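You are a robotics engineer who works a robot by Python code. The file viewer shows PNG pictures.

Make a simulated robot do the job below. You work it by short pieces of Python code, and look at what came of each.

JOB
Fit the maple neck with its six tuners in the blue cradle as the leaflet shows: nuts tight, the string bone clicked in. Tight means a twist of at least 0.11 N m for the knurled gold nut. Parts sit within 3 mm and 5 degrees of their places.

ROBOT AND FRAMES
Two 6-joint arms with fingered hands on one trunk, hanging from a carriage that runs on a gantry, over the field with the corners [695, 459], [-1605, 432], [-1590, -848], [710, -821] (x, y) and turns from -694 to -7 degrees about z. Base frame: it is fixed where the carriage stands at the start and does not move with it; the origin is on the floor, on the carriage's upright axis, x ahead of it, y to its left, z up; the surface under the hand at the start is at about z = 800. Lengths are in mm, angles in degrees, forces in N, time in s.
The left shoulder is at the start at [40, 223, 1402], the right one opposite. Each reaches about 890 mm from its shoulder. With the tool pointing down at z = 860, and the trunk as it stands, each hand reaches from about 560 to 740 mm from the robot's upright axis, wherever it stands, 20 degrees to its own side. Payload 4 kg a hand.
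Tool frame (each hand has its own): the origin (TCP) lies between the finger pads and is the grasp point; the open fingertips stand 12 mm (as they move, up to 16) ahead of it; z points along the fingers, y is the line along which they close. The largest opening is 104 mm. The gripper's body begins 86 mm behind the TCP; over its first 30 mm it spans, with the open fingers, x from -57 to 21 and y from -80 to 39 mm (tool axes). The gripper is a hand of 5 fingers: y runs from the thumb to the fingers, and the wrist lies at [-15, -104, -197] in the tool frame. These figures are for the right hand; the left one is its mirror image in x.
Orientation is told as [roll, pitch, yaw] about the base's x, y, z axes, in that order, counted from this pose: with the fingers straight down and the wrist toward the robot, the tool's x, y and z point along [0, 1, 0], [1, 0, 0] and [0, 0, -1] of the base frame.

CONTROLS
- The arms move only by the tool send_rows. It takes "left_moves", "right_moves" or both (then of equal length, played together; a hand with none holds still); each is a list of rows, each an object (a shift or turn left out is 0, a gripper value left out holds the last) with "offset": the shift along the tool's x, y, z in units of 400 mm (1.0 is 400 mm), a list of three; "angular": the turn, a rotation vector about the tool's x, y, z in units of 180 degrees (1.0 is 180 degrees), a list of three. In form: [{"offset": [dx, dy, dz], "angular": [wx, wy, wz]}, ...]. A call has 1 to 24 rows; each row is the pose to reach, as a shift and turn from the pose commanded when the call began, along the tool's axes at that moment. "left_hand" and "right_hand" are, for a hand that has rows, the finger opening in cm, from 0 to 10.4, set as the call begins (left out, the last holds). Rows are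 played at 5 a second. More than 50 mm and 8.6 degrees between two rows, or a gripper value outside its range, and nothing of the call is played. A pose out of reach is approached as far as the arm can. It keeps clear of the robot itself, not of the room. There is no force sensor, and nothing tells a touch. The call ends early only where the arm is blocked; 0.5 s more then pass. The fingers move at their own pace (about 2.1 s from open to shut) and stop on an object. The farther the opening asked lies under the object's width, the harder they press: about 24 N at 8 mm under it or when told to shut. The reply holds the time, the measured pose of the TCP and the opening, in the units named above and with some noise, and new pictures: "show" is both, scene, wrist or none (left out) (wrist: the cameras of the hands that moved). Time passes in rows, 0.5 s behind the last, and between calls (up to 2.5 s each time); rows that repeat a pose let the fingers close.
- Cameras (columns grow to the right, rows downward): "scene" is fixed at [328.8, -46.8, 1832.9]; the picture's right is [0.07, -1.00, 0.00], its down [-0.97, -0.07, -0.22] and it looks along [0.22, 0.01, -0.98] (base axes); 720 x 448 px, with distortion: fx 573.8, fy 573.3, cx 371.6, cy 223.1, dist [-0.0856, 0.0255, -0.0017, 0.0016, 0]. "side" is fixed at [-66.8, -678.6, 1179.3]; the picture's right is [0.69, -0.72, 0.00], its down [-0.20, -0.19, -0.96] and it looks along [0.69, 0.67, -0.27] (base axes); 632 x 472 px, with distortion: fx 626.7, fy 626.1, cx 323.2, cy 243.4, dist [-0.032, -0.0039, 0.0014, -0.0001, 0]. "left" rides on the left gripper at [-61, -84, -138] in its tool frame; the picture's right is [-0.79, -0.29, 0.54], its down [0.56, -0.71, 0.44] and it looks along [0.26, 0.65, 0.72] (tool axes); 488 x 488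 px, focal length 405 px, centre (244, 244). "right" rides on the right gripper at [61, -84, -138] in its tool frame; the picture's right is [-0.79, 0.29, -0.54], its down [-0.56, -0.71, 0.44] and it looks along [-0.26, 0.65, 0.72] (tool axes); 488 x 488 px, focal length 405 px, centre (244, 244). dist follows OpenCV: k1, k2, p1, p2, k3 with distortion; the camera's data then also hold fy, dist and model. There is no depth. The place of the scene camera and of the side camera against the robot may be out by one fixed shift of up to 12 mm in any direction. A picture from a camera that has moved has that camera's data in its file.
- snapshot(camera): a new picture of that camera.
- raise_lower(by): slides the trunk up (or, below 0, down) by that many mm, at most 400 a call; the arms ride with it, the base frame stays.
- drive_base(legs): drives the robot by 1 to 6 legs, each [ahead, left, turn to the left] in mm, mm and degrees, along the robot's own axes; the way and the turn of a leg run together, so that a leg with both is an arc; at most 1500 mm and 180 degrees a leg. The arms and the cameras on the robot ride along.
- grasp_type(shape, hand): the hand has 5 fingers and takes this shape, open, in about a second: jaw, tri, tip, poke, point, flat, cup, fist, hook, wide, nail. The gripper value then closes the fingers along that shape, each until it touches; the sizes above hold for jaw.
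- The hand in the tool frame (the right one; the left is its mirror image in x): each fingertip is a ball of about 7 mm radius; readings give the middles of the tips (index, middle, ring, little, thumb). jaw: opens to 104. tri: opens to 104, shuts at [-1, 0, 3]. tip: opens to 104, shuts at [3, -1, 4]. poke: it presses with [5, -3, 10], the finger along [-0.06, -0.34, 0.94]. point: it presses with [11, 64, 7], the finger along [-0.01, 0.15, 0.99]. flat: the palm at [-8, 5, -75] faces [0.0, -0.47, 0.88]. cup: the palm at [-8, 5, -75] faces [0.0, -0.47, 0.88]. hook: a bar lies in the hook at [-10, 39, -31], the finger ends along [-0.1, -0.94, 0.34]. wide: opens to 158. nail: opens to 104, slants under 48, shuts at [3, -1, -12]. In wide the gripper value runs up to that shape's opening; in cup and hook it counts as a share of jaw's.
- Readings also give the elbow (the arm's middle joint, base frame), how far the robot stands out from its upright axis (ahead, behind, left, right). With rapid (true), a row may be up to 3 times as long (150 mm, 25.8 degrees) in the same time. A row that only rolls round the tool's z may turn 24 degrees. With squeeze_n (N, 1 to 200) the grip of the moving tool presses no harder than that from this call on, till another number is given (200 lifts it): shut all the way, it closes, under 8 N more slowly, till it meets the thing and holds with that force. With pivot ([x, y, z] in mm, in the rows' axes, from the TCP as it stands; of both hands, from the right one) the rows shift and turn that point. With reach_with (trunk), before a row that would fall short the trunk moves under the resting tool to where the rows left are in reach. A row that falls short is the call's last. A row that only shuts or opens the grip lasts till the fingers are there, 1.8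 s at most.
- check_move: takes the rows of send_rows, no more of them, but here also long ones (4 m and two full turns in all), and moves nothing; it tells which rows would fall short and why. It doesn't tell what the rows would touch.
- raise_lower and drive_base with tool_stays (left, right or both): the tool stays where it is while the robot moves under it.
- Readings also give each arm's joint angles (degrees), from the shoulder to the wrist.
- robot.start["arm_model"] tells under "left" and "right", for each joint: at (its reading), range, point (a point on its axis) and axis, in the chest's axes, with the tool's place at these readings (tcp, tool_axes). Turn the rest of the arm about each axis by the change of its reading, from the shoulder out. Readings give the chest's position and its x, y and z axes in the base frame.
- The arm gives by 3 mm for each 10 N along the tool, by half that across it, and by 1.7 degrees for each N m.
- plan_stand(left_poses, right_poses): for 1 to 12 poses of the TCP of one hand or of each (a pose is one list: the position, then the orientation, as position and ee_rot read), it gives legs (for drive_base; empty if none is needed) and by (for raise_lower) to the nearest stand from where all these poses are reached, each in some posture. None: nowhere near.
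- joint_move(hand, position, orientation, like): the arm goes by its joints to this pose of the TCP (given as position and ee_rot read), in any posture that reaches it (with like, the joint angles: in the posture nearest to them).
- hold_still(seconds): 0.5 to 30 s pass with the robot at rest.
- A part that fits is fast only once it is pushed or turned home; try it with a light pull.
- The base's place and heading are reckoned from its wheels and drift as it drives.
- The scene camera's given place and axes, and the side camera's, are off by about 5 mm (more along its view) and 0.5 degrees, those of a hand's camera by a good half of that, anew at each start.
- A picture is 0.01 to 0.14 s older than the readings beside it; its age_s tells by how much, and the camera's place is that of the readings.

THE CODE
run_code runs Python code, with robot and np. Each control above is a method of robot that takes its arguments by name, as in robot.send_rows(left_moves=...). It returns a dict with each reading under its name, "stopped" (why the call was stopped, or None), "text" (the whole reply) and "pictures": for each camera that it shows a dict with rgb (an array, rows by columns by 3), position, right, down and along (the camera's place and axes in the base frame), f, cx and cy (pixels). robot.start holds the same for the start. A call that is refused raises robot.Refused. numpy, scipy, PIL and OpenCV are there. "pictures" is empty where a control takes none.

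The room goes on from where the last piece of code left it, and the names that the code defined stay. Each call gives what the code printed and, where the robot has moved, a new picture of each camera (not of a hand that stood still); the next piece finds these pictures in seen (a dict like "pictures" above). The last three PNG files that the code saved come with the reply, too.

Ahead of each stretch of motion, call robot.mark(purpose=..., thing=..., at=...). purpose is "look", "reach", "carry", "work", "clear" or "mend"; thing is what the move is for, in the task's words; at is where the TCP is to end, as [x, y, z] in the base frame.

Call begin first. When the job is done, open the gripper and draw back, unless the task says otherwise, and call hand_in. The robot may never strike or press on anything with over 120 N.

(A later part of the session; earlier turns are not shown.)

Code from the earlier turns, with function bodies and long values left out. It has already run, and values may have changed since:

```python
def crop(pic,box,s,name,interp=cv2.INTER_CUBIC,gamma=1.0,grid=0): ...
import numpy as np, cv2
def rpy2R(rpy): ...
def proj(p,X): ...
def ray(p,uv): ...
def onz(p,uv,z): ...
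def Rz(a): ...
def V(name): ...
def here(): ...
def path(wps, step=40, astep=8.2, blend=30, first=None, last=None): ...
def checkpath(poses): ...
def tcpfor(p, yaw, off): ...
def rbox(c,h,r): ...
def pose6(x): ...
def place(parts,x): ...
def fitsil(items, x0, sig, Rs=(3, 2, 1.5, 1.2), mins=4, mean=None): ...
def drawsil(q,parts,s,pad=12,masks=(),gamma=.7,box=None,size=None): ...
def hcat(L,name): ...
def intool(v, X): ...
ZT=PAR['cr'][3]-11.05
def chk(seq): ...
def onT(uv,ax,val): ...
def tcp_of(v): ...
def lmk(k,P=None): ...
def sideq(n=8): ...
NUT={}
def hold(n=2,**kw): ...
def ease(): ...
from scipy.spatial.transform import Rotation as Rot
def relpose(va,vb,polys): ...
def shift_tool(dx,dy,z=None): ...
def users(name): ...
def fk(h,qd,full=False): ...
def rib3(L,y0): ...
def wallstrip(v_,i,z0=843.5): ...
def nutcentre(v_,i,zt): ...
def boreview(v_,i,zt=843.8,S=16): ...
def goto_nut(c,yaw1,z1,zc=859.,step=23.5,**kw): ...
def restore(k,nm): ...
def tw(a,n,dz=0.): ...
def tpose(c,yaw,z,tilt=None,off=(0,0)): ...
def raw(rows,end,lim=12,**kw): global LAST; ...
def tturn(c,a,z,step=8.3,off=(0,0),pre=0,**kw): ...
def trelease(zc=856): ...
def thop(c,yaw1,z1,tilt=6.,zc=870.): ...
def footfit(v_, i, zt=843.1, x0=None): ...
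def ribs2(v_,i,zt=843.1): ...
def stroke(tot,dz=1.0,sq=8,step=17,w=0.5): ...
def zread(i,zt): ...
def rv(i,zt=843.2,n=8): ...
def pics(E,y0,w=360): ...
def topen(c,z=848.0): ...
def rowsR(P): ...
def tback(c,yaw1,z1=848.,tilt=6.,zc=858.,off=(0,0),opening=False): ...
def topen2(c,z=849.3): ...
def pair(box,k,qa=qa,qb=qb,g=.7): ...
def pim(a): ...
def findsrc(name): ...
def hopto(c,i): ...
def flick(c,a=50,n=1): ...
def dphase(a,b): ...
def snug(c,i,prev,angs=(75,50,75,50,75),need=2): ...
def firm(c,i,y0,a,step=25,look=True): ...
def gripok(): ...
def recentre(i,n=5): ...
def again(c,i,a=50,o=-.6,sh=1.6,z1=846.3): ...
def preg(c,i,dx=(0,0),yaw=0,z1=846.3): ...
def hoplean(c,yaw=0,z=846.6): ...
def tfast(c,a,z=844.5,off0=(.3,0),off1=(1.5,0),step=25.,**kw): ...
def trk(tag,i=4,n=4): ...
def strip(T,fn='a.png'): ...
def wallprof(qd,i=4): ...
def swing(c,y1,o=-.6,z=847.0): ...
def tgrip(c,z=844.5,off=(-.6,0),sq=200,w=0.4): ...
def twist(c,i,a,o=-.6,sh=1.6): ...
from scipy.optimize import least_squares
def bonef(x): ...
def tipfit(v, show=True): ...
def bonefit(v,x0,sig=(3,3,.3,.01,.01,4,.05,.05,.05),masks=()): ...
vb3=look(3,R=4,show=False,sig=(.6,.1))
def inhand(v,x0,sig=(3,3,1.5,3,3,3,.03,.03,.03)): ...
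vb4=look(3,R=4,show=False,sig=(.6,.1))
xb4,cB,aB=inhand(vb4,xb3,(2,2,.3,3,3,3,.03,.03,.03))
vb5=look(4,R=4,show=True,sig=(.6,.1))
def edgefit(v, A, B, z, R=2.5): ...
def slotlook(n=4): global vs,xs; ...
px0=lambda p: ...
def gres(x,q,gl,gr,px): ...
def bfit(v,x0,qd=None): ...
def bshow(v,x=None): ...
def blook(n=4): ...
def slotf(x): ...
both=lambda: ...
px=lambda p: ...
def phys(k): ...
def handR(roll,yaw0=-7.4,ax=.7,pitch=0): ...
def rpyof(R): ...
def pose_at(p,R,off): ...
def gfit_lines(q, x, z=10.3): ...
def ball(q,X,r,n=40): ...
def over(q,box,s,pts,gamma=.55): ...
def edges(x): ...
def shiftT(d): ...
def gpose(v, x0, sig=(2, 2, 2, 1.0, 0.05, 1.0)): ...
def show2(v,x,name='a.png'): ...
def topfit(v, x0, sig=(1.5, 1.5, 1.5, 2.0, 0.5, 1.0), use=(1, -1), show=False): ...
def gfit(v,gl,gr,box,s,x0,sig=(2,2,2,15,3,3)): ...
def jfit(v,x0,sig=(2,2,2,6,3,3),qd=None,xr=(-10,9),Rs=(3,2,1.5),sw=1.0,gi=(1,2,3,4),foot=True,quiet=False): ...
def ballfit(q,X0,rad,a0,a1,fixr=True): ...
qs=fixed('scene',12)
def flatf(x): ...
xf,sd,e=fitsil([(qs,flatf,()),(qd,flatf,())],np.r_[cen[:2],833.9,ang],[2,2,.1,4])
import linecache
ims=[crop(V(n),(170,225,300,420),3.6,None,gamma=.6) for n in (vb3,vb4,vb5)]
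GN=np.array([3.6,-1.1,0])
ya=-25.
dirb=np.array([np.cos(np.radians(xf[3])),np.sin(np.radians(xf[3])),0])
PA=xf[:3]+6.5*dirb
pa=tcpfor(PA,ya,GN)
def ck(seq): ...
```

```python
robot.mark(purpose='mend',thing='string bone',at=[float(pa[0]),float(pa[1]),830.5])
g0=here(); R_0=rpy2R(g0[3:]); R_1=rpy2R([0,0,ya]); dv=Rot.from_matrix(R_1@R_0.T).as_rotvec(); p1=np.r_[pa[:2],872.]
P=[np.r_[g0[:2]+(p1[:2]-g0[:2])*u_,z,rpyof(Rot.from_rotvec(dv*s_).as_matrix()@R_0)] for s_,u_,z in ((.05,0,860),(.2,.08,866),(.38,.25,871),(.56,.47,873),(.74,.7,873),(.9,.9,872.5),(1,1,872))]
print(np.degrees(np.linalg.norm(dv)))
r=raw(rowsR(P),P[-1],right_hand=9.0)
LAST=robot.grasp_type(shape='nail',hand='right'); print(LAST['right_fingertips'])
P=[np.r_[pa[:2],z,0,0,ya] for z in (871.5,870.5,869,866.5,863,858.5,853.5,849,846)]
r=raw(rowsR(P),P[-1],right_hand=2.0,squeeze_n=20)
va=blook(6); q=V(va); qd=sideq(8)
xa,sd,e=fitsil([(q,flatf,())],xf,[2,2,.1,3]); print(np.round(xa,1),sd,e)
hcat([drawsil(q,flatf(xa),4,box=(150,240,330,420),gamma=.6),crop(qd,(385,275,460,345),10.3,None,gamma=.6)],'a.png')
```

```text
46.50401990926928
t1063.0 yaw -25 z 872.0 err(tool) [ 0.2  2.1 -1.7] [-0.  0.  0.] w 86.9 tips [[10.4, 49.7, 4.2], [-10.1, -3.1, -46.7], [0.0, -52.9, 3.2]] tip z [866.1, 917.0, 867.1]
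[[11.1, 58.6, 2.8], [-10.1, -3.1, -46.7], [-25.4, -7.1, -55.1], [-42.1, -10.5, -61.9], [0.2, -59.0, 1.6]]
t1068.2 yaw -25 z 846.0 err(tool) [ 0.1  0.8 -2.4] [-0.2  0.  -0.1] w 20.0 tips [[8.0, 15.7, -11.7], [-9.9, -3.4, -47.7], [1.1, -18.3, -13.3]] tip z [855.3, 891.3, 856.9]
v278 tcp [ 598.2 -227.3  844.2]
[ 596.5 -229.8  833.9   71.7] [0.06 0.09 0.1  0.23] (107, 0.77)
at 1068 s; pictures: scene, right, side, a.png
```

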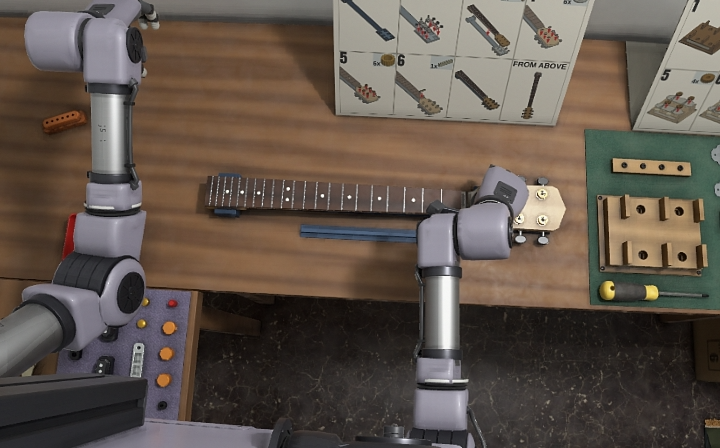

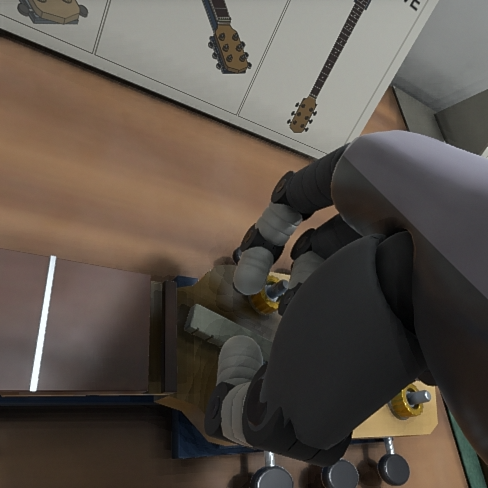

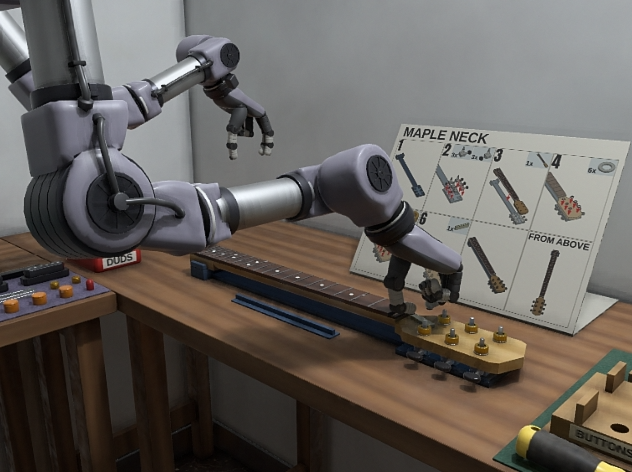

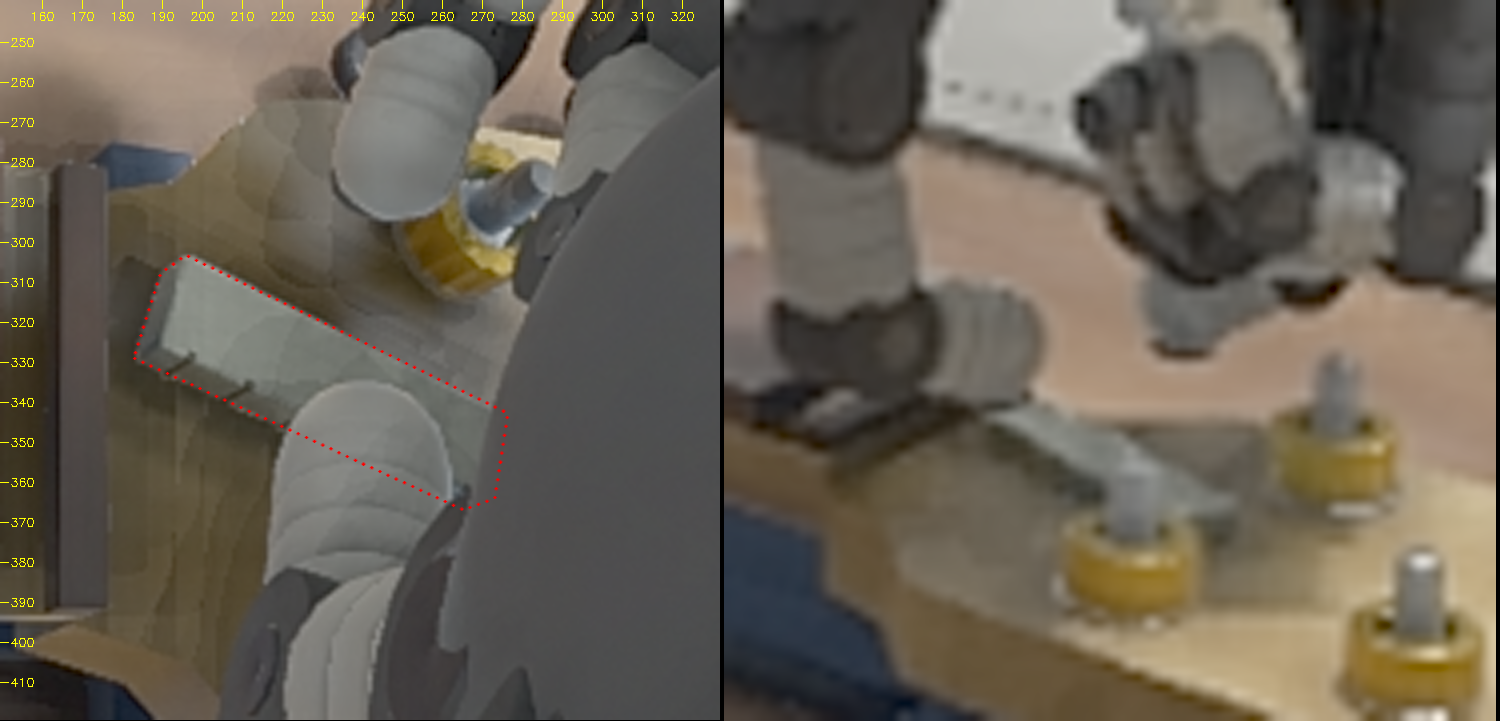

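```python
v=va; t,R=tcp_of(va)
for nm,uv in (('DIP',(287,297)),('PIP',(305,243))):
    for x_ in (-10,-3): 
        p=onT(uv,0,x_); print(nm,x_,np.round(p,1),np.round(proj(qd,t+R@p)[0]*10.3-np.array([385,275])*10.3+[724,0]))
for i in (0,3): print('post',i,np.round(intool(va,lmk('q%d'%i)),1))
hcat([crop(q,(230,200,350,330),5.5,None,gamma=.45,grid=10),crop(qd,(405,265,470,320),13,None,gamma=.5,grid=10)],'a.png')
```

```text
DIP -10 [-10.   15.2 -17.2] [1245.  302.]
DIP -3 [ -3.    5.3 -29.3] [1156.  208.]
PIP -10 [-10.   45.8 -19.9] [1446.  252.]
PIP -3 [ -3.   32.8 -31.7] [1338.  164.]
post 0 [-11.   28.3  -8.1]
post 3 [-31.9 -15.   -8.1]
at 1068 s; pictures: a.png
```

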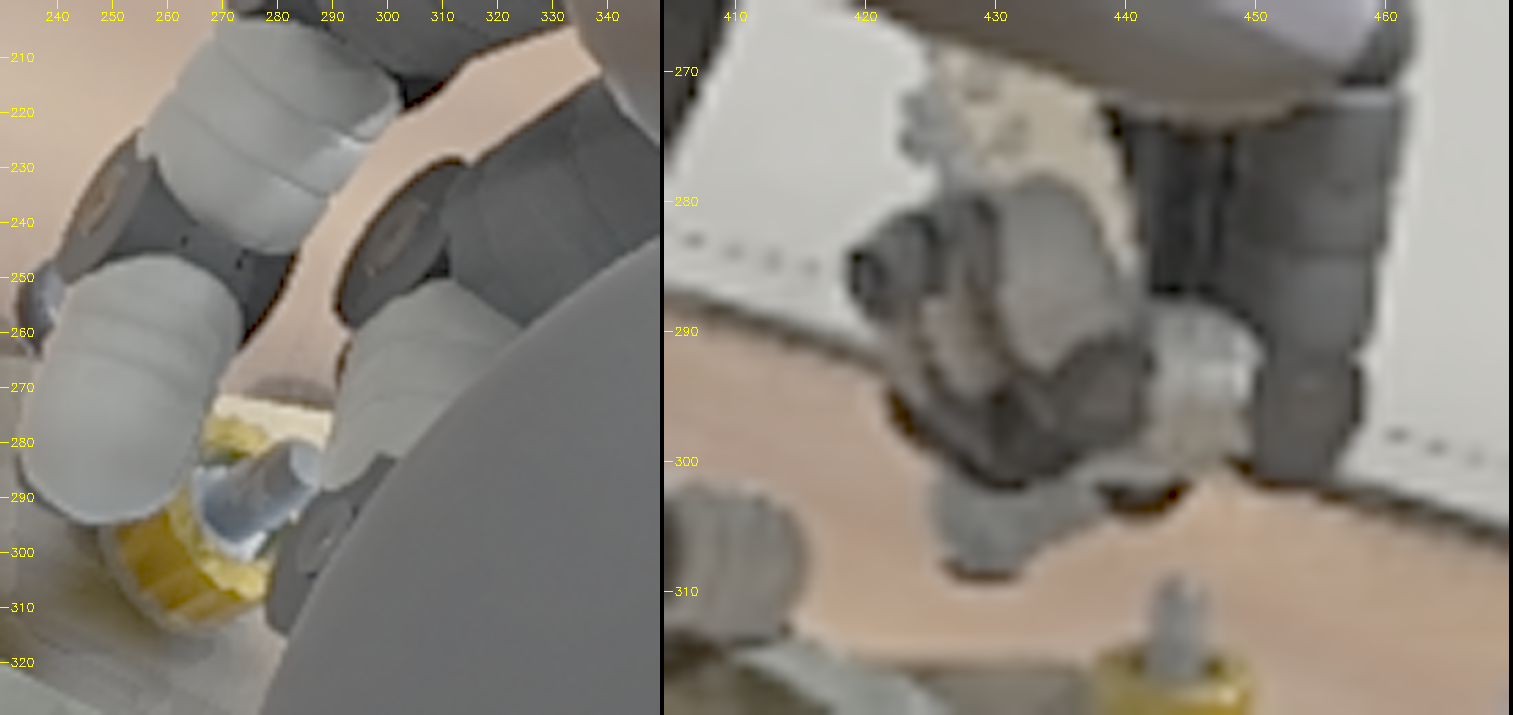

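```python
offN=np.array([4.4,-1.3,-5.]); pn=here()[:3]+rpy2R(here()[3:])@offN
Ra=lambda rl: handR(rl,yaw0=ya,ax=ya+11)
P=[pose_at(np.r_[pn[:2],z+5],Ra(rl),offN) for z,rl in ((843,-1.5),(838.5,-3),(834.5,-4),(832,-4),(831,-4))]
r=raw(rowsR(P),P[-1])
vb=blook(6); q=V(vb); qd=sideq(8); t,R=tcp_of(vb)
xa2,sd,e=fitsil([(q,flatf,())],xa,[2,2,.1,3]); print(np.round(xa2,1),sd,e,'pinch',np.round(t+R@offN,1))
hcat([drawsil(q,flatf(xa2),4,box=(150,220,330,400),gamma=.55),crop(qd,(385,275,460,345),10.3,None,gamma=.6)],'a.png')
```

```text
t1069.5 yaw -25 z 831.3 err(tool) [-0.3  0.9 -2. ] [-0.1 -0.1 -0. ] w 20.0 tips [[8.0, 15.7, -11.7], [-9.9, -3.4, -47.7], [1.1, -18.3, -13.3]] tip z [840.7, 877.6, 842.3]
v279 tcp [ 598.4 -227.8  828.8]
[ 596.4 -230.3  833.9   71.4] [0.08 0.1  0.1  0.31] (96, 0.68) pinch [ 599.2 -222.9  833.5]
at 1070 s; pictures: scene, right, side, a.png
```

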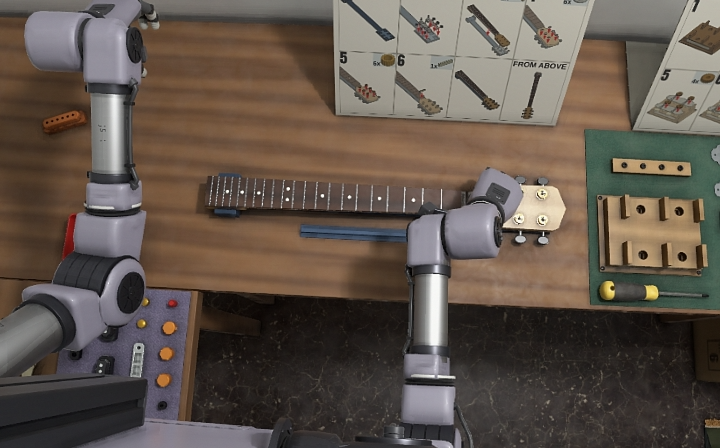

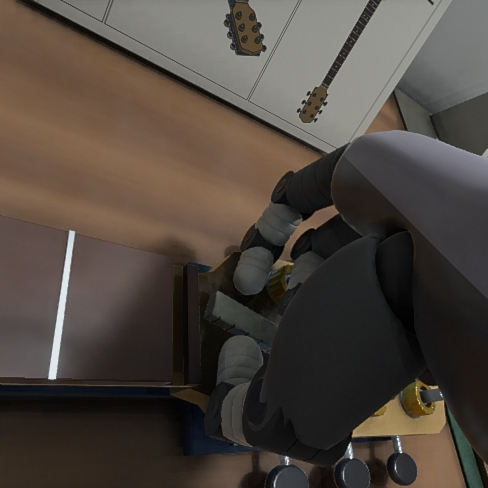

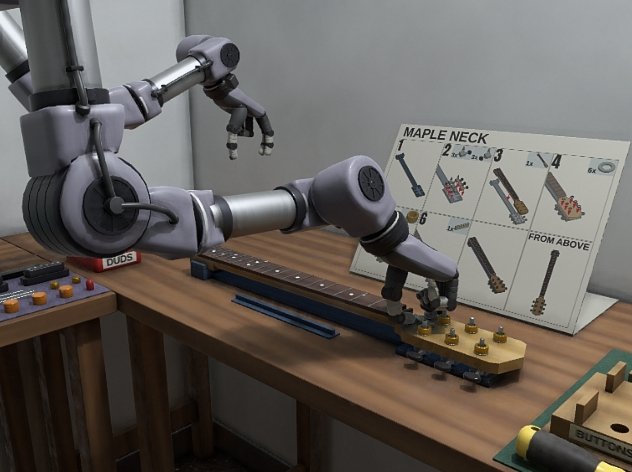

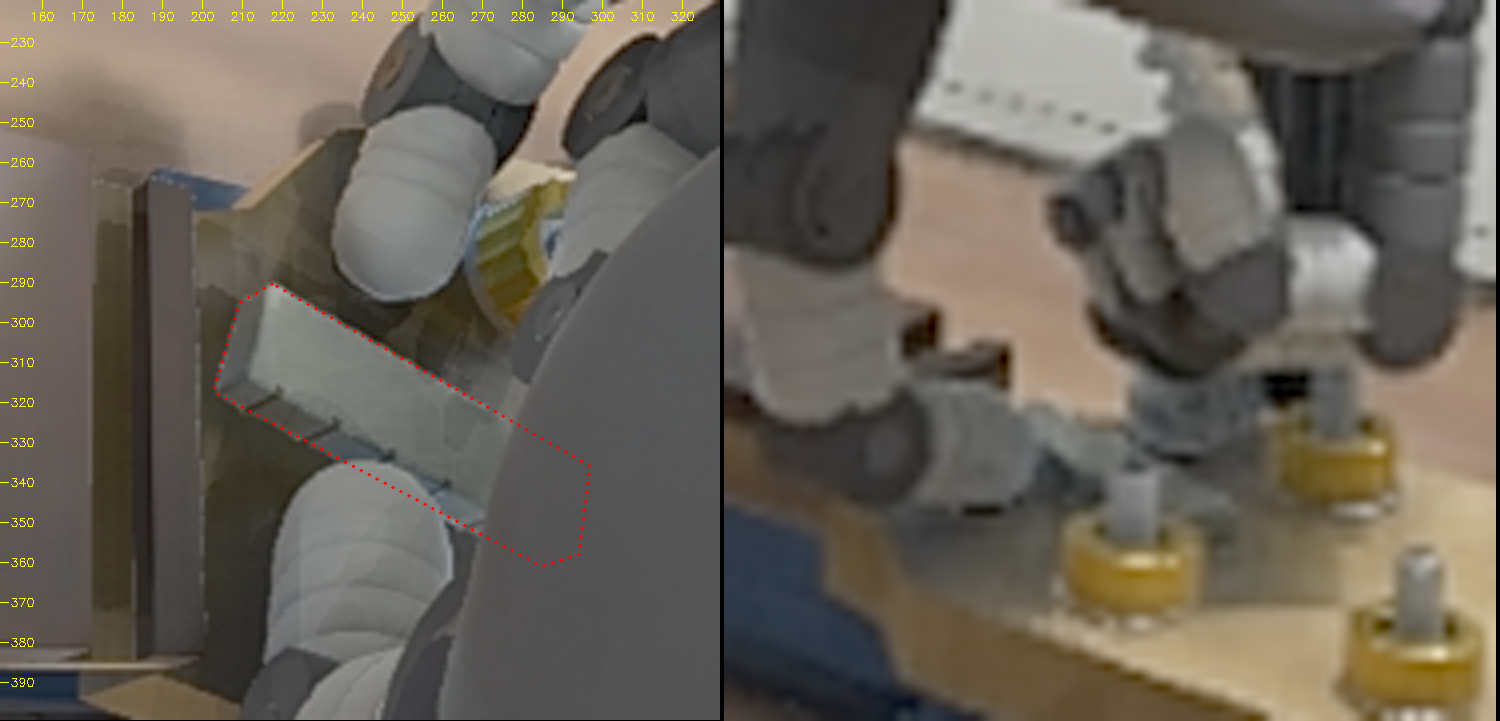

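```python
r=hold(1,right_hand=0,squeeze_n=5)
vc=blook(6); q=V(vc); qd=sideq(8); t,R=tcp_of(vc)
hcat([drawsil(q,flatf(xa2),4,box=(150,220,330,400),gamma=.55),crop(qd,(385,275,460,345),10.3,None,gamma=.6)],'a.png')
```

```text
t1070.8 yaw -25 z 831.3 err(tool) [-0.5  1.1 -1.7] [-0.1 -0.1 -0. ] w 3.7 tips [[5.5, 5.4, -11.8], [-9.9, -2.5, -49.2], [0.0, -12.3, -13.2]] tip z [841.2, 879.4, 842.7]
v280 tcp [ 598.7 -227.9  829.3]
at 1071 s; pictures: scene, right, side, a.png
```

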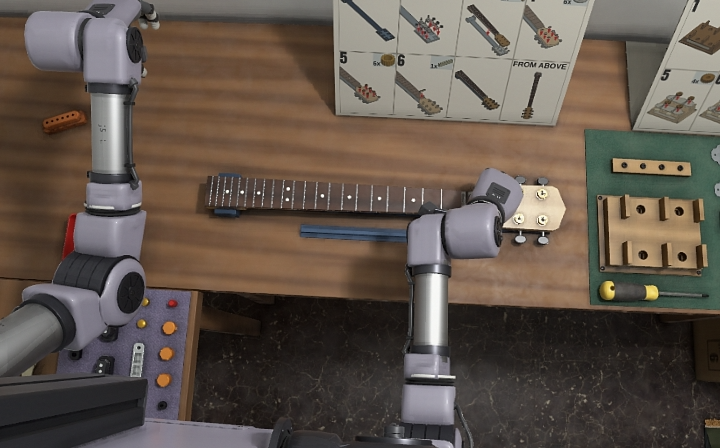

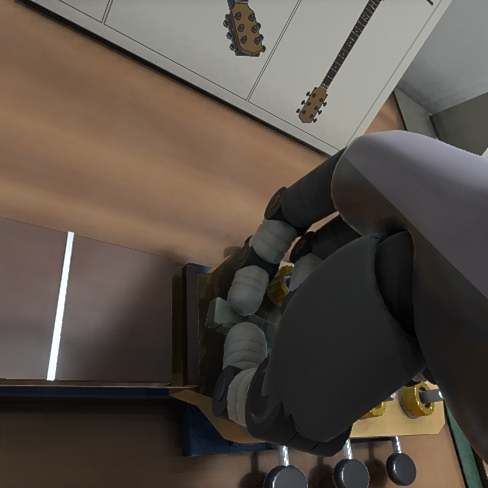

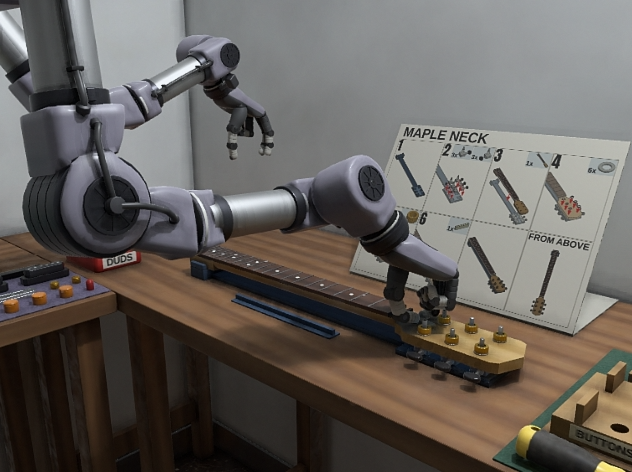

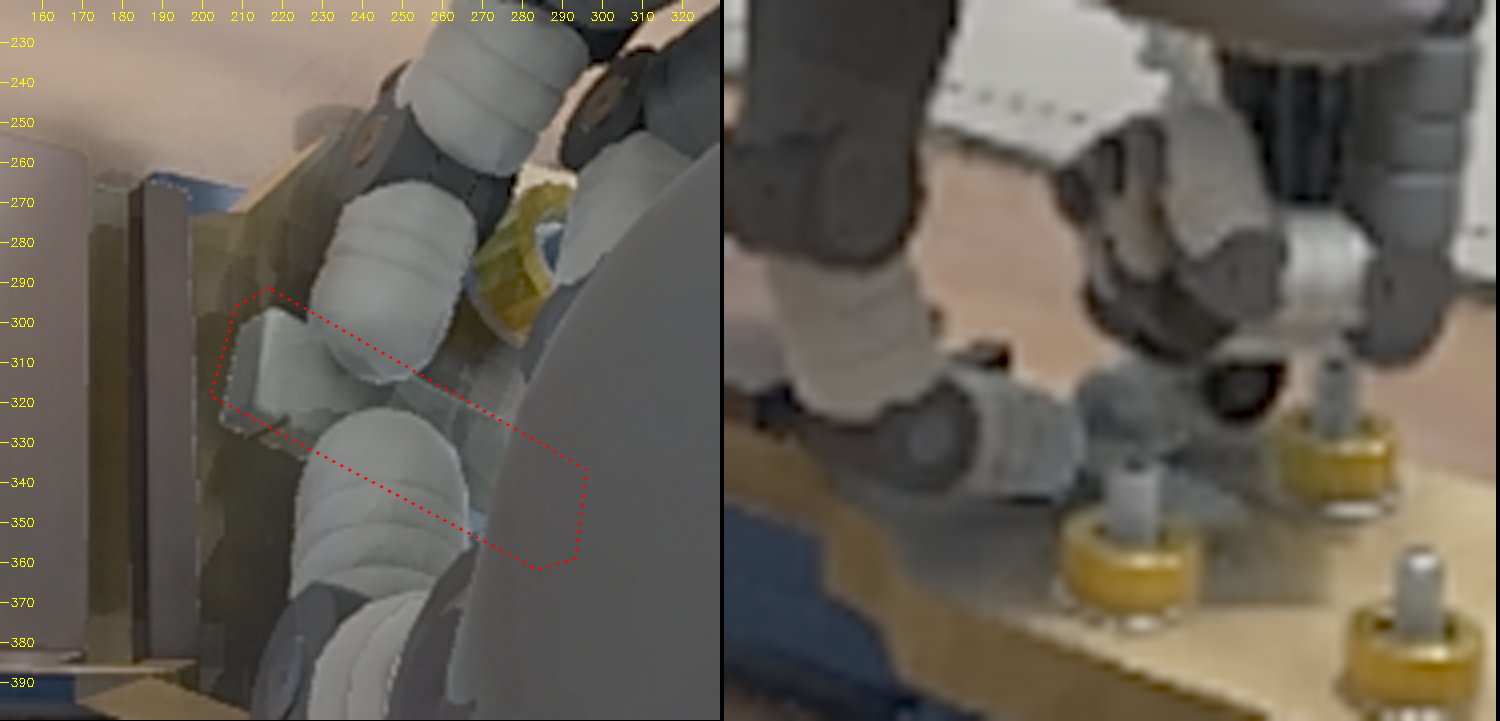

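```python
g=here(); P=[g+np.r_[0,0,dz,0,0,0] for dz in (4,10,14)]
robot.mark(purpose='mend',thing='string bone',at=[float(a) for a in P[-1][:3]])
r=raw(rowsR(P),P[-1])
vd=blook(6); q=V(vd); qd=sideq(8); t,R=tcp_of(vd)
hcat([crop(q,(150,220,330,400),4,None,gamma=.55,grid=10),crop(qd,(385,275,460,345),10.3,None,gamma=.6)],'a.png')
```

```text
t1071.9 yaw -25 z 845.3 err(tool) [-0.3  0.1 -1.6] [-0.1 -0.1 -0. ] w 2.4 tips [[5.5, 5.4, -11.8], [-10.6, -3.0, -56.8], [0.0, -12.3, -13.2]] tip z [855.3, 901.1, 856.8]
v281 tcp [ 597.9 -227.9  842.9]
at 1072 s; pictures: scene, right, side, a.png
```

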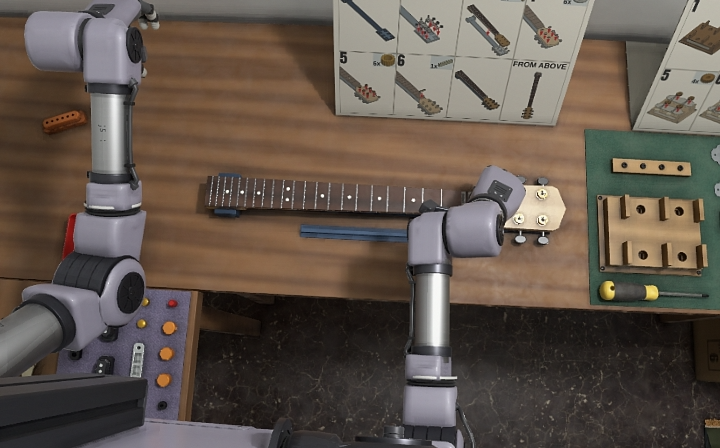

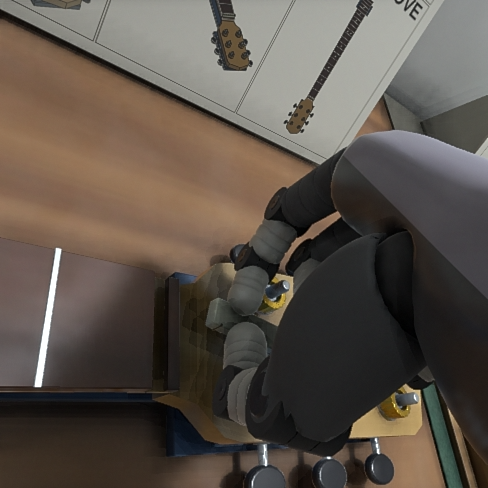

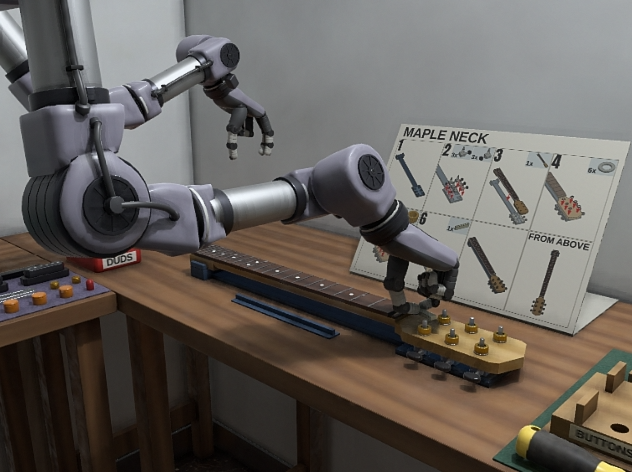

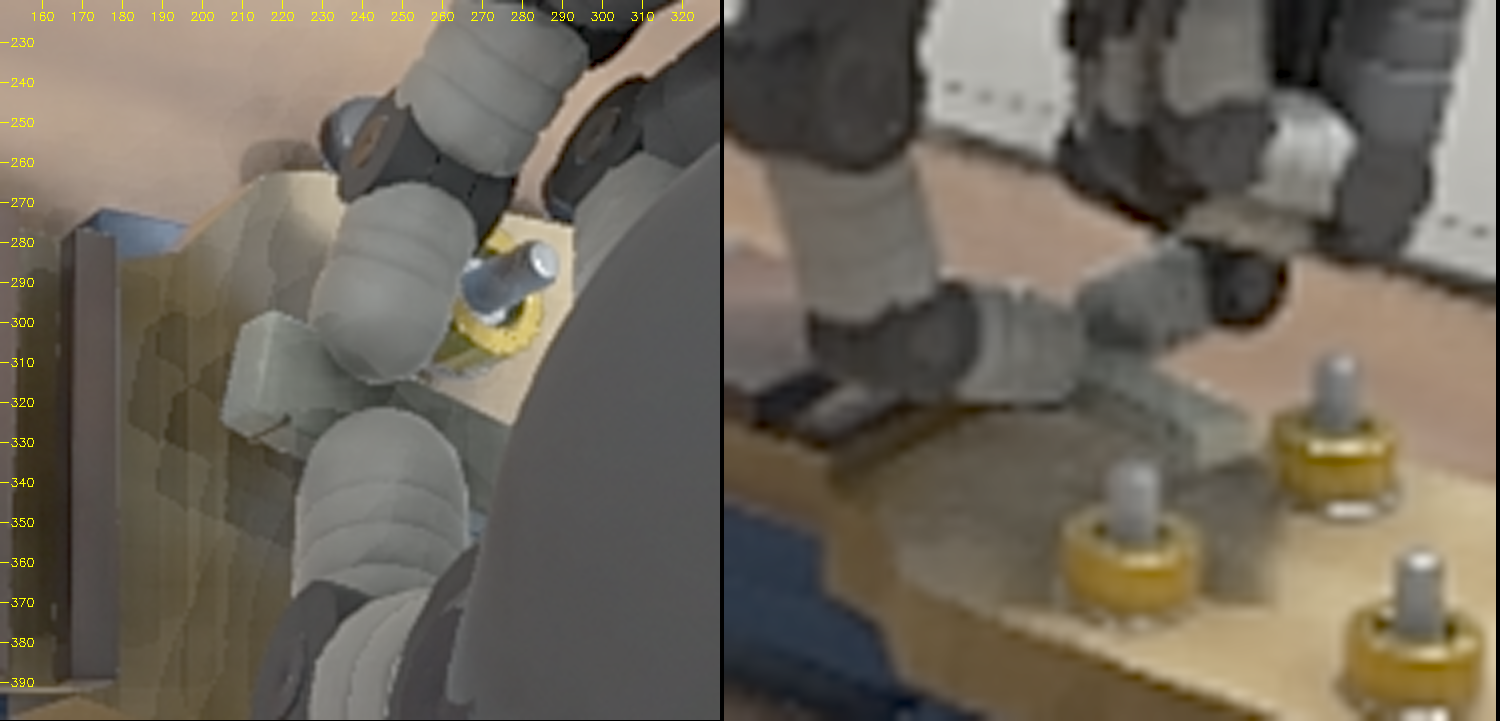

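```python
def flat6(x): return place([rbox([0,0,3],[21.45,5.15,3],.2)],x[:6])
# corners picked in the hand view (near end) and in the side view (free end)
ph=lambda p:[p[0]/4+150-.5,p[1]/4+220-.5]; psd=lambda p:[(p[0]-724)/10.3+385-.5,p[1]/10.3+275-.5]
Ch=[((21.45,-5.15,6),(272,311)),((21.45,5.15,6),(251,409)),((21.45,5.15,0),(222,425)),((21.45,-5.15,0),(240,330))]
Cs=[((-21.45,5.15,6),(1197,437)),((-21.45,5.15,0),(1197,477)),((-21.45,-5.15,6),(1252,418)),((-21.45,-5.15,0),(1252,457))]
def rs(k):
    t_,Q=pose6(k); r=[proj(q,t_+Q@np.array(a))[0]-ph(b) for a,b in Ch]+[proj(qd,t_+Q@np.array(a))[0]-psd(b) for a,b in Cs]
    r.append([np.cross(ray(q,np.array([ph((505,420))]))[0],Q[:,0])@(t_+Q@[0,-5.15,6]-q['position'])*2,0]); return np.concatenate(r)
s=least_squares(rs,[597,-230,846,0,0,75]); xh=s.x; print(np.round(xh,1),np.round(s.fun,1)); t_,Q=pose6(xh)
print('corners z',np.round([(t_+Q@[a,b,0])[2] for a in (21.45,-21.45) for b in (5.15,-5.15)],1),'nail z',(t+R@offN)[2])
print('centre in tool',np.round(R.T@(t_-t),1),'axes in tool',np.round(R.T@Q,2))
hcat([drawsil(q,flat6(xh),4,box=(150,220,330,400),gamma=.55),drawsil(qd,flat6(xh),10.3,box=(385,275,460,345),gamma=.6)],'a.png')
```

```text
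[ 594.7 -231.5  847.3   -0.    -1.1   75.7] [ 0.3  0.2  0.5 -0.1 -0.8 -0.1 -0.1 -0.1  0.1 -0.4 -0.1 -0.1  0.6 -0.3  0.4  0.1 -0.5  0. ]
corners z [847.3 847.5 847.1 847.3] nail z 847.5222840717979
centre in tool [-5.  -1.3 -4.1] axes in tool [[ 0.98 -0.19 -0.08]
 [-0.19 -0.98 -0.  ]
 [-0.08  0.02 -1.  ]]
at 1072 s; pictures: a.png
```

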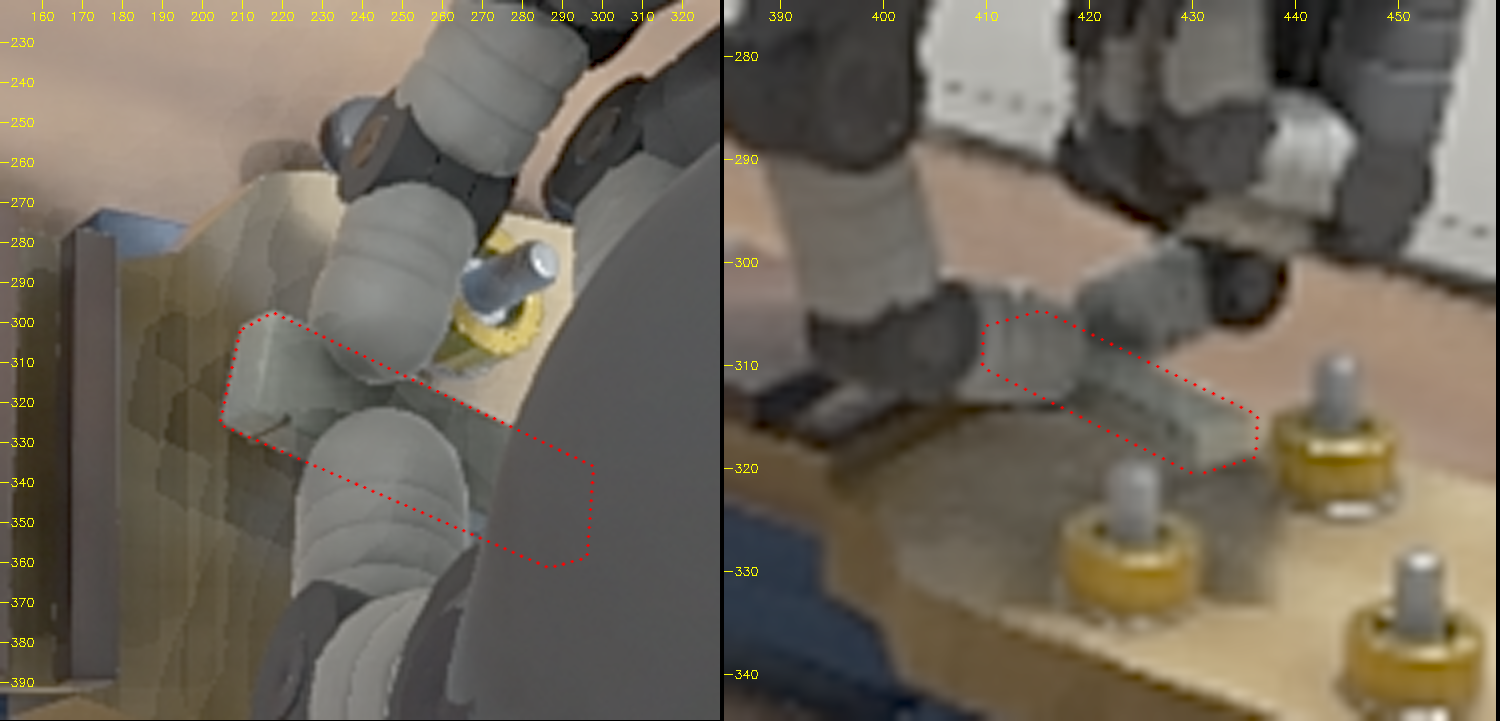

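```python
yt=86.; Rt=handR(-4,yaw0=yt,ax=yt+11); cen=np.array([-5,-1.3,-4.1]); gt=pose_at([485,-190,800.2+2.0],Rt,cen); print(np.round(gt,1))
g=here(); rp=g[3:5]
W=[np.r_[g[:2]+[-2,1],858,rp,g[5]+1],np.r_[575,-220,868,rp,-8],np.r_[525,-203,862,rp,35],np.r_[gt[:2]+[6,-2],832,rp,74],np.r_[gt[:2],810,gt[3:]],gt]
P=path(W,blend=18,first=7,last=4); print(len(P),checkpath(P)); print(np.round(P,0).astype(int).tolist())
robot.mark(purpose='mend',thing='string bone',at=[float(a) for a in gt[:3]])
r=raw(rowsR(P),P[-1])
ve=blook(6); q=V(ve); qd=sideq(8); t,R=tcp_of(ve); print('nail z',(t+R@offN)[2]); ud=proj(qd,[485,-190,805])[0].astype(int)
hcat([crop(q,(150,220,330,400),4,None,gamma=.55,grid=10),crop(qd,(ud[0]-40,ud[1]-45,ud[0]+35,ud[1]+25),10.3,None,gamma=.6)],'a.png')
```

```text
[ 480.4 -188.3  797.8   -3.9   -0.8   86. ]
17 (True, np.float64(29.8))
[[597, -226, 852, -4, -1, -24], [590, -224, 861, -4, -1, -19], [579, -221, 865, -4, -1, -11], [569, -218, 867, -4, -1, -3], [560, -215, 866, -4, -1, 5], [550, -212, 865, -4, -1, 13], [541, -208, 864, -4, -1, 22], [531, -205, 862, -4, -1, 30], [522, -202, 858, -4, -1, 38], [514, -199, 853, -4, -1, 46], [506, -197, 847, -4, -1, 54], [498, -194, 841, -4, -1, 63], [490, -192, 833, -4, -1, 71], [484, -190, 823, -4, -1, 79], [481, -188, 809, -4, -1, 85], [480, -188, 802, -4, -1, 86], [480, -188, 798, -4, -1, 86]]
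t1075.7 yaw 86 z 797.8 err(tool) [-0.3 -0.9 -2.6] [ 0.1 -0.2 -0. ] w 2.4 tips [[5.5, 5.4, -11.8], [-10.2, -3.7, -57.3], [0.0, -12.3, -13.2]] tip z [806.7, 853.0, 808.2]
v282 tcp [ 480.7 -188.5  796.2]
nail z 800.9147372220701
at 1076 s; pictures: scene, right, side, a.png
```

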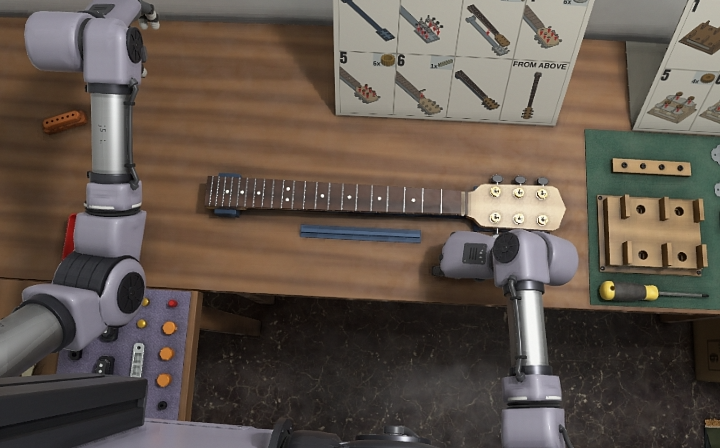

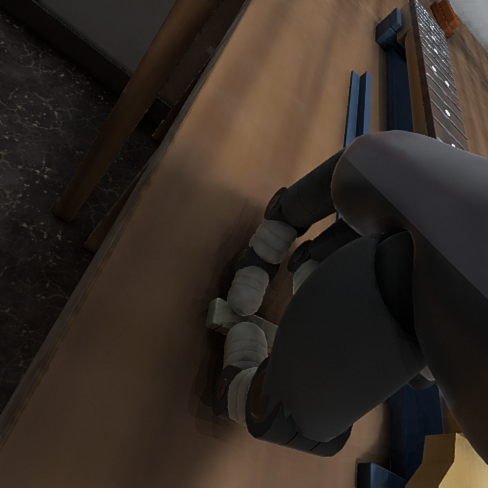

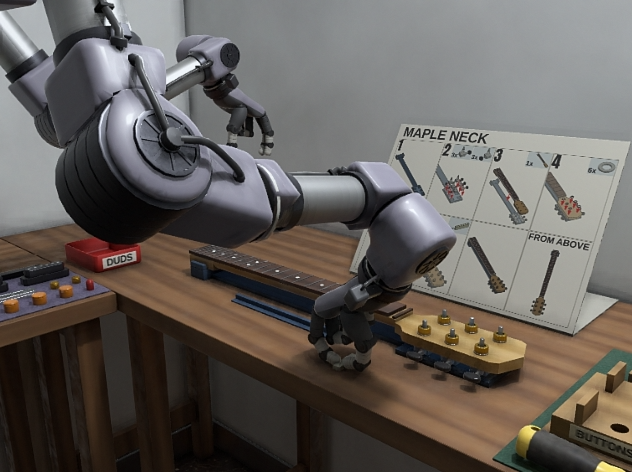

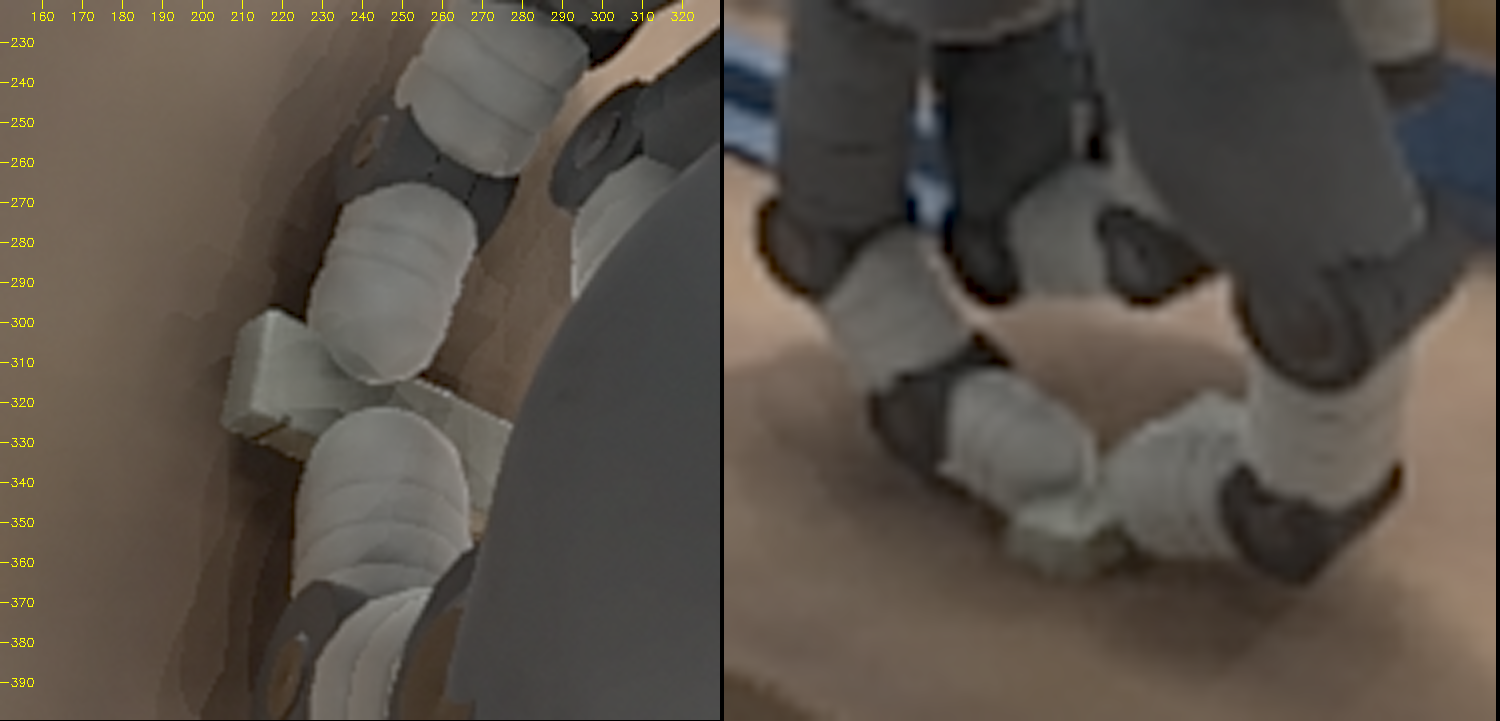

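```python
t,R=tcp_of(ve); Qb=R@np.array([[.98,-.19,-.08],[-.19,-.98,0],[-.08,.02,-1]]); cb=t+R@np.array([-5,-1.3,-4.1]); ab=np.degrees(np.arctan2(-Qb[1,0],-Qb[0,0])); print(np.round(cb,1),ab)
offE=np.array([4.2,-.5,-12.3])
def endpose(cb,ab,zc,roll=12,h=7.8):
    f=np.array([-np.sin(np.radians(ab)),np.cos(np.radians(ab)),0]); p=np.r_[cb[:2],zc]-(h-5.15)*f
    return pose_at(p,handR(roll,yaw0=ab-8,ax=ab),offE)
ge=endpose(cb,ab,821.5); g=here(); print(np.round(ge,1))
R_0=rpy2R(g[3:]); dv=Rot.from_matrix(rpy2R(ge[3:])@R_0.T).as_rotvec(); print(np.degrees(np.linalg.norm(dv)))
P=[g,g+np.r_[0,0,1,0,0,0],g+np.r_[0,0,6,0,0,0]]
for s_ in (.04,.12,.21,.30,.39,.48,.57,.66,.75,.84,.92,.975,1):
    P.append(np.r_[g[:2]+(ge[:2]-g[:2])*s_,ge[2]+3*np.sin(np.pi*min(1,s_*1.0))**.5,rpyof(Rot.from_rotvec(dv*s_).as_matrix()@R_0)])
print(checkpath(P))
robot.mark(purpose='mend',thing='string bone',at=[float(a) for a in ge[:3]])
r=raw(rowsR(P),P[-1],right_hand=4.8)
vf=blook(6); q=V(vf); qd=sideq(8); t,R=tcp_of(vf)
xt,sd,e=fitsil([(q,flatf,())],np.r_[cb[:2],800.3,ab],[2,2,.1,3],Rs=(5,3,2,1.2)); print(np.round(xt,1),sd,e,'ball mid',np.round(t+R@offE,1))
hcat([drawsil(q,flatf(xt),4,box=(150,230,330,420),gamma=.55),drawsil(qd,flatf(xt),10.3,box=(ud[0]-40,ud[1]-45,ud[0]+35,ud[1]+25),gamma=.6)],'a.png')
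```

```text
[ 485.3 -190.2  800.6] 6.946571062937378
[ 485.7 -194.4  808.6   11.9    1.7   -0.9]
88.19901417349399
(True, np.float64(35.3))
t1080.6 yaw -1 z 808.6 err(tool) [-0.7  0.2 -0.9] [ 0.1  0.  -0. ] w 47.9 tips [[9.5, 30.1, -11.6], [-10.1, -3.4, -46.8], [1.0, -32.1, -13.1]] tip z [820.0, 851.4, 821.5]
v283 tcp [ 485.1 -194.7  807.2]
[ 483.8 -190.9  800.3    6.8] [0.09 0.05 0.1  0.22] (142, 0.53) ball mid [ 485.  -193.2  820.1]
at 1081 s; pictures: scene, right, side, a.png
```

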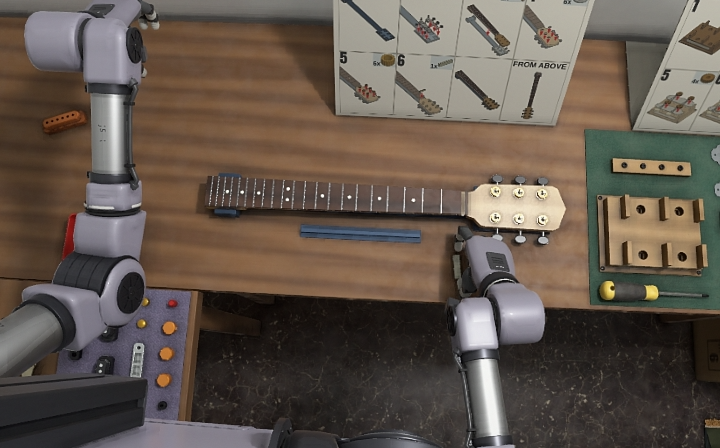

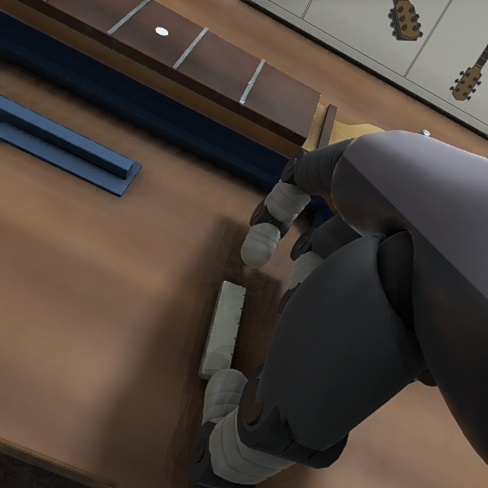

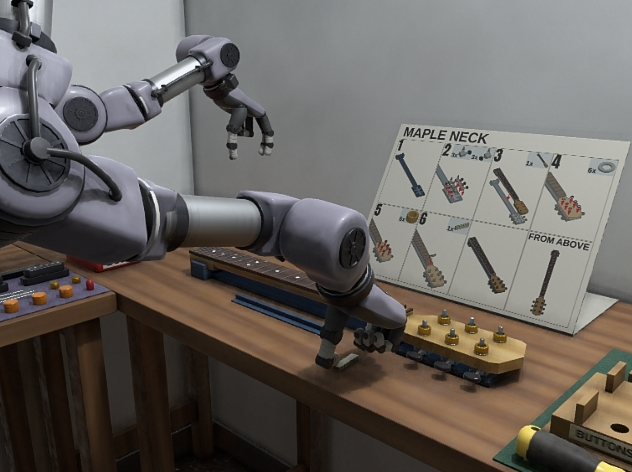

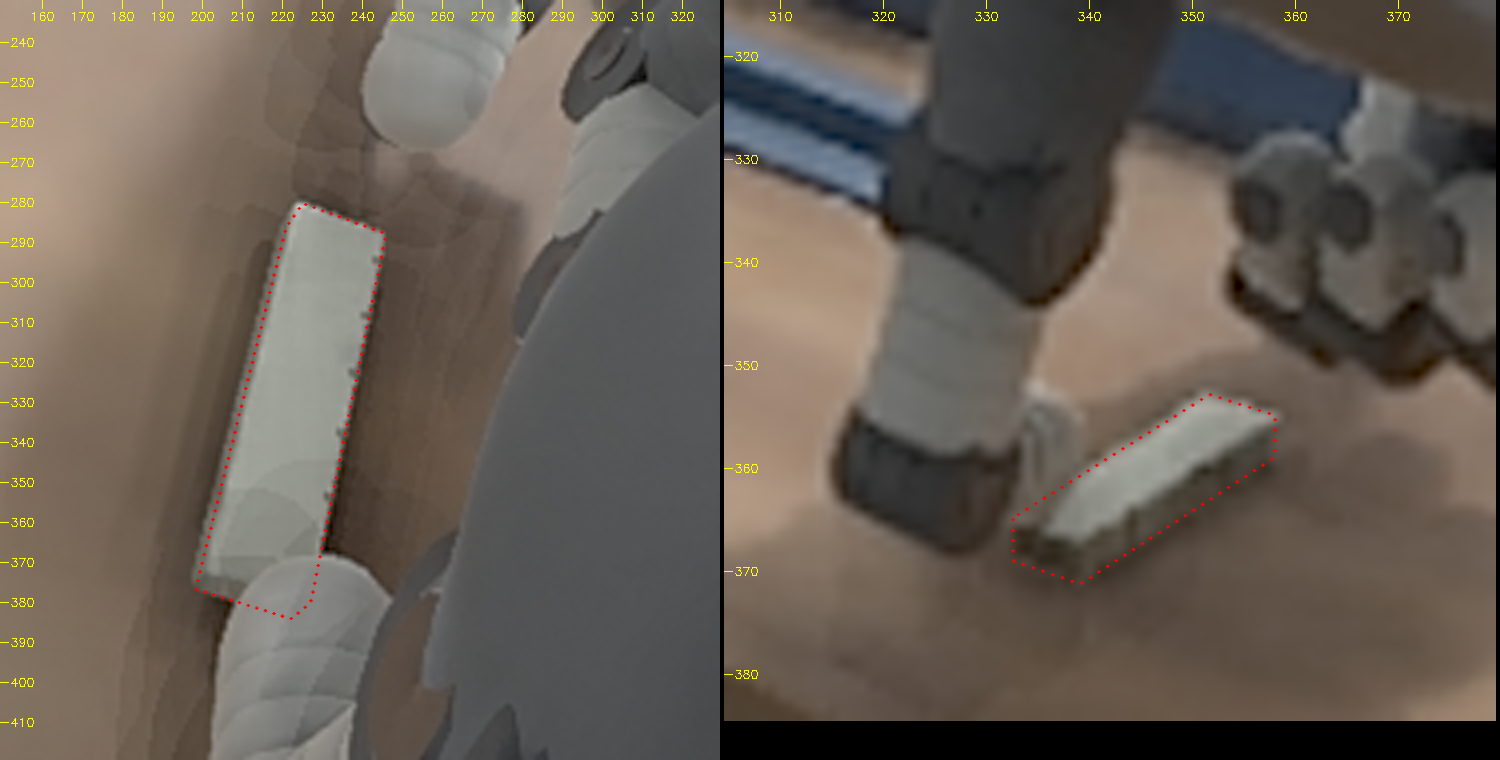

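```python
tp,_=tipfit(vf); print(np.round(tp,1))
want=endpose(xt[:3],xt[3],807.7); d=want[:3]+rpy2R(want[3:])@offE-(t+R@offE); print(np.round(d,1))
g=here(); P=[g+np.r_[d[:2]*s_,d[2]*z_,0,0,0] for s_,z_ in ((.7,.2),(1,.55),(1,.85),(1,1))]
r=raw(rowsR(P),P[-1])
vg=blook(6); q=V(vg); qd=sideq(8); t,R=tcp_of(vg)
xt2,sd,e=fitsil([(q,flatf,())],xt,[2,2,.1,3],Rs=(4,3,2,1.2)); print(np.round(xt2,1),sd,e,'ball mid',np.round(t+R@offE,1))
T=np.array(LAST['right_fingertips']); Qb=Rz(xt2[3]); print('tips in bone frame',np.round([Qb.T@(t+R@T[k]-xt2[:3]) for k in (0,4)],1)); tp,_=tipfit(vg); print(np.round([Qb.T@(t+R@p[:3]-xt2[:3]) for p in tp],1))
hcat([drawsil(q,flatf(xt2),4,box=(150,230,330,420),gamma=.55),crop(qd,(ud[0]-40,ud[1]-45,ud[0]+55,ud[1]+25),8.3,None,gamma=.6)],'a.png')
```

```text
[[  8.4  30.6 -11.6   6.7]
 [  0.2 -31.3 -13.1   7.7]]
[ -0.9  -0.4 -12.4]
t1081.7 yaw -1 z 796.2 err(tool) [-2.2  0.5 -1.2] [ 0.  -0.2 -0. ] w 48.1 tips [[9.5, 30.1, -11.6], [-10.1, -3.4, -46.8], [1.0, -32.1, -13.1]] tip z [807.0, 838.4, 808.5]
v284 tcp [ 485.5 -195.   795.1]
[ 485.4 -190.6  800.2    6.5] [0.08 0.04 0.1  0.17] (155, 0.55) ball mid [ 485.4 -193.5  808. ]
tips in bone frame [[ 30.7  -1.5   7.5]
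 [-32.1  -2.    8.7]]
[[ 31.3  -3.    7.1]
 [-31.4  -2.9   8.5]]
at 1082 s; pictures: scene, right, side, a.png
```

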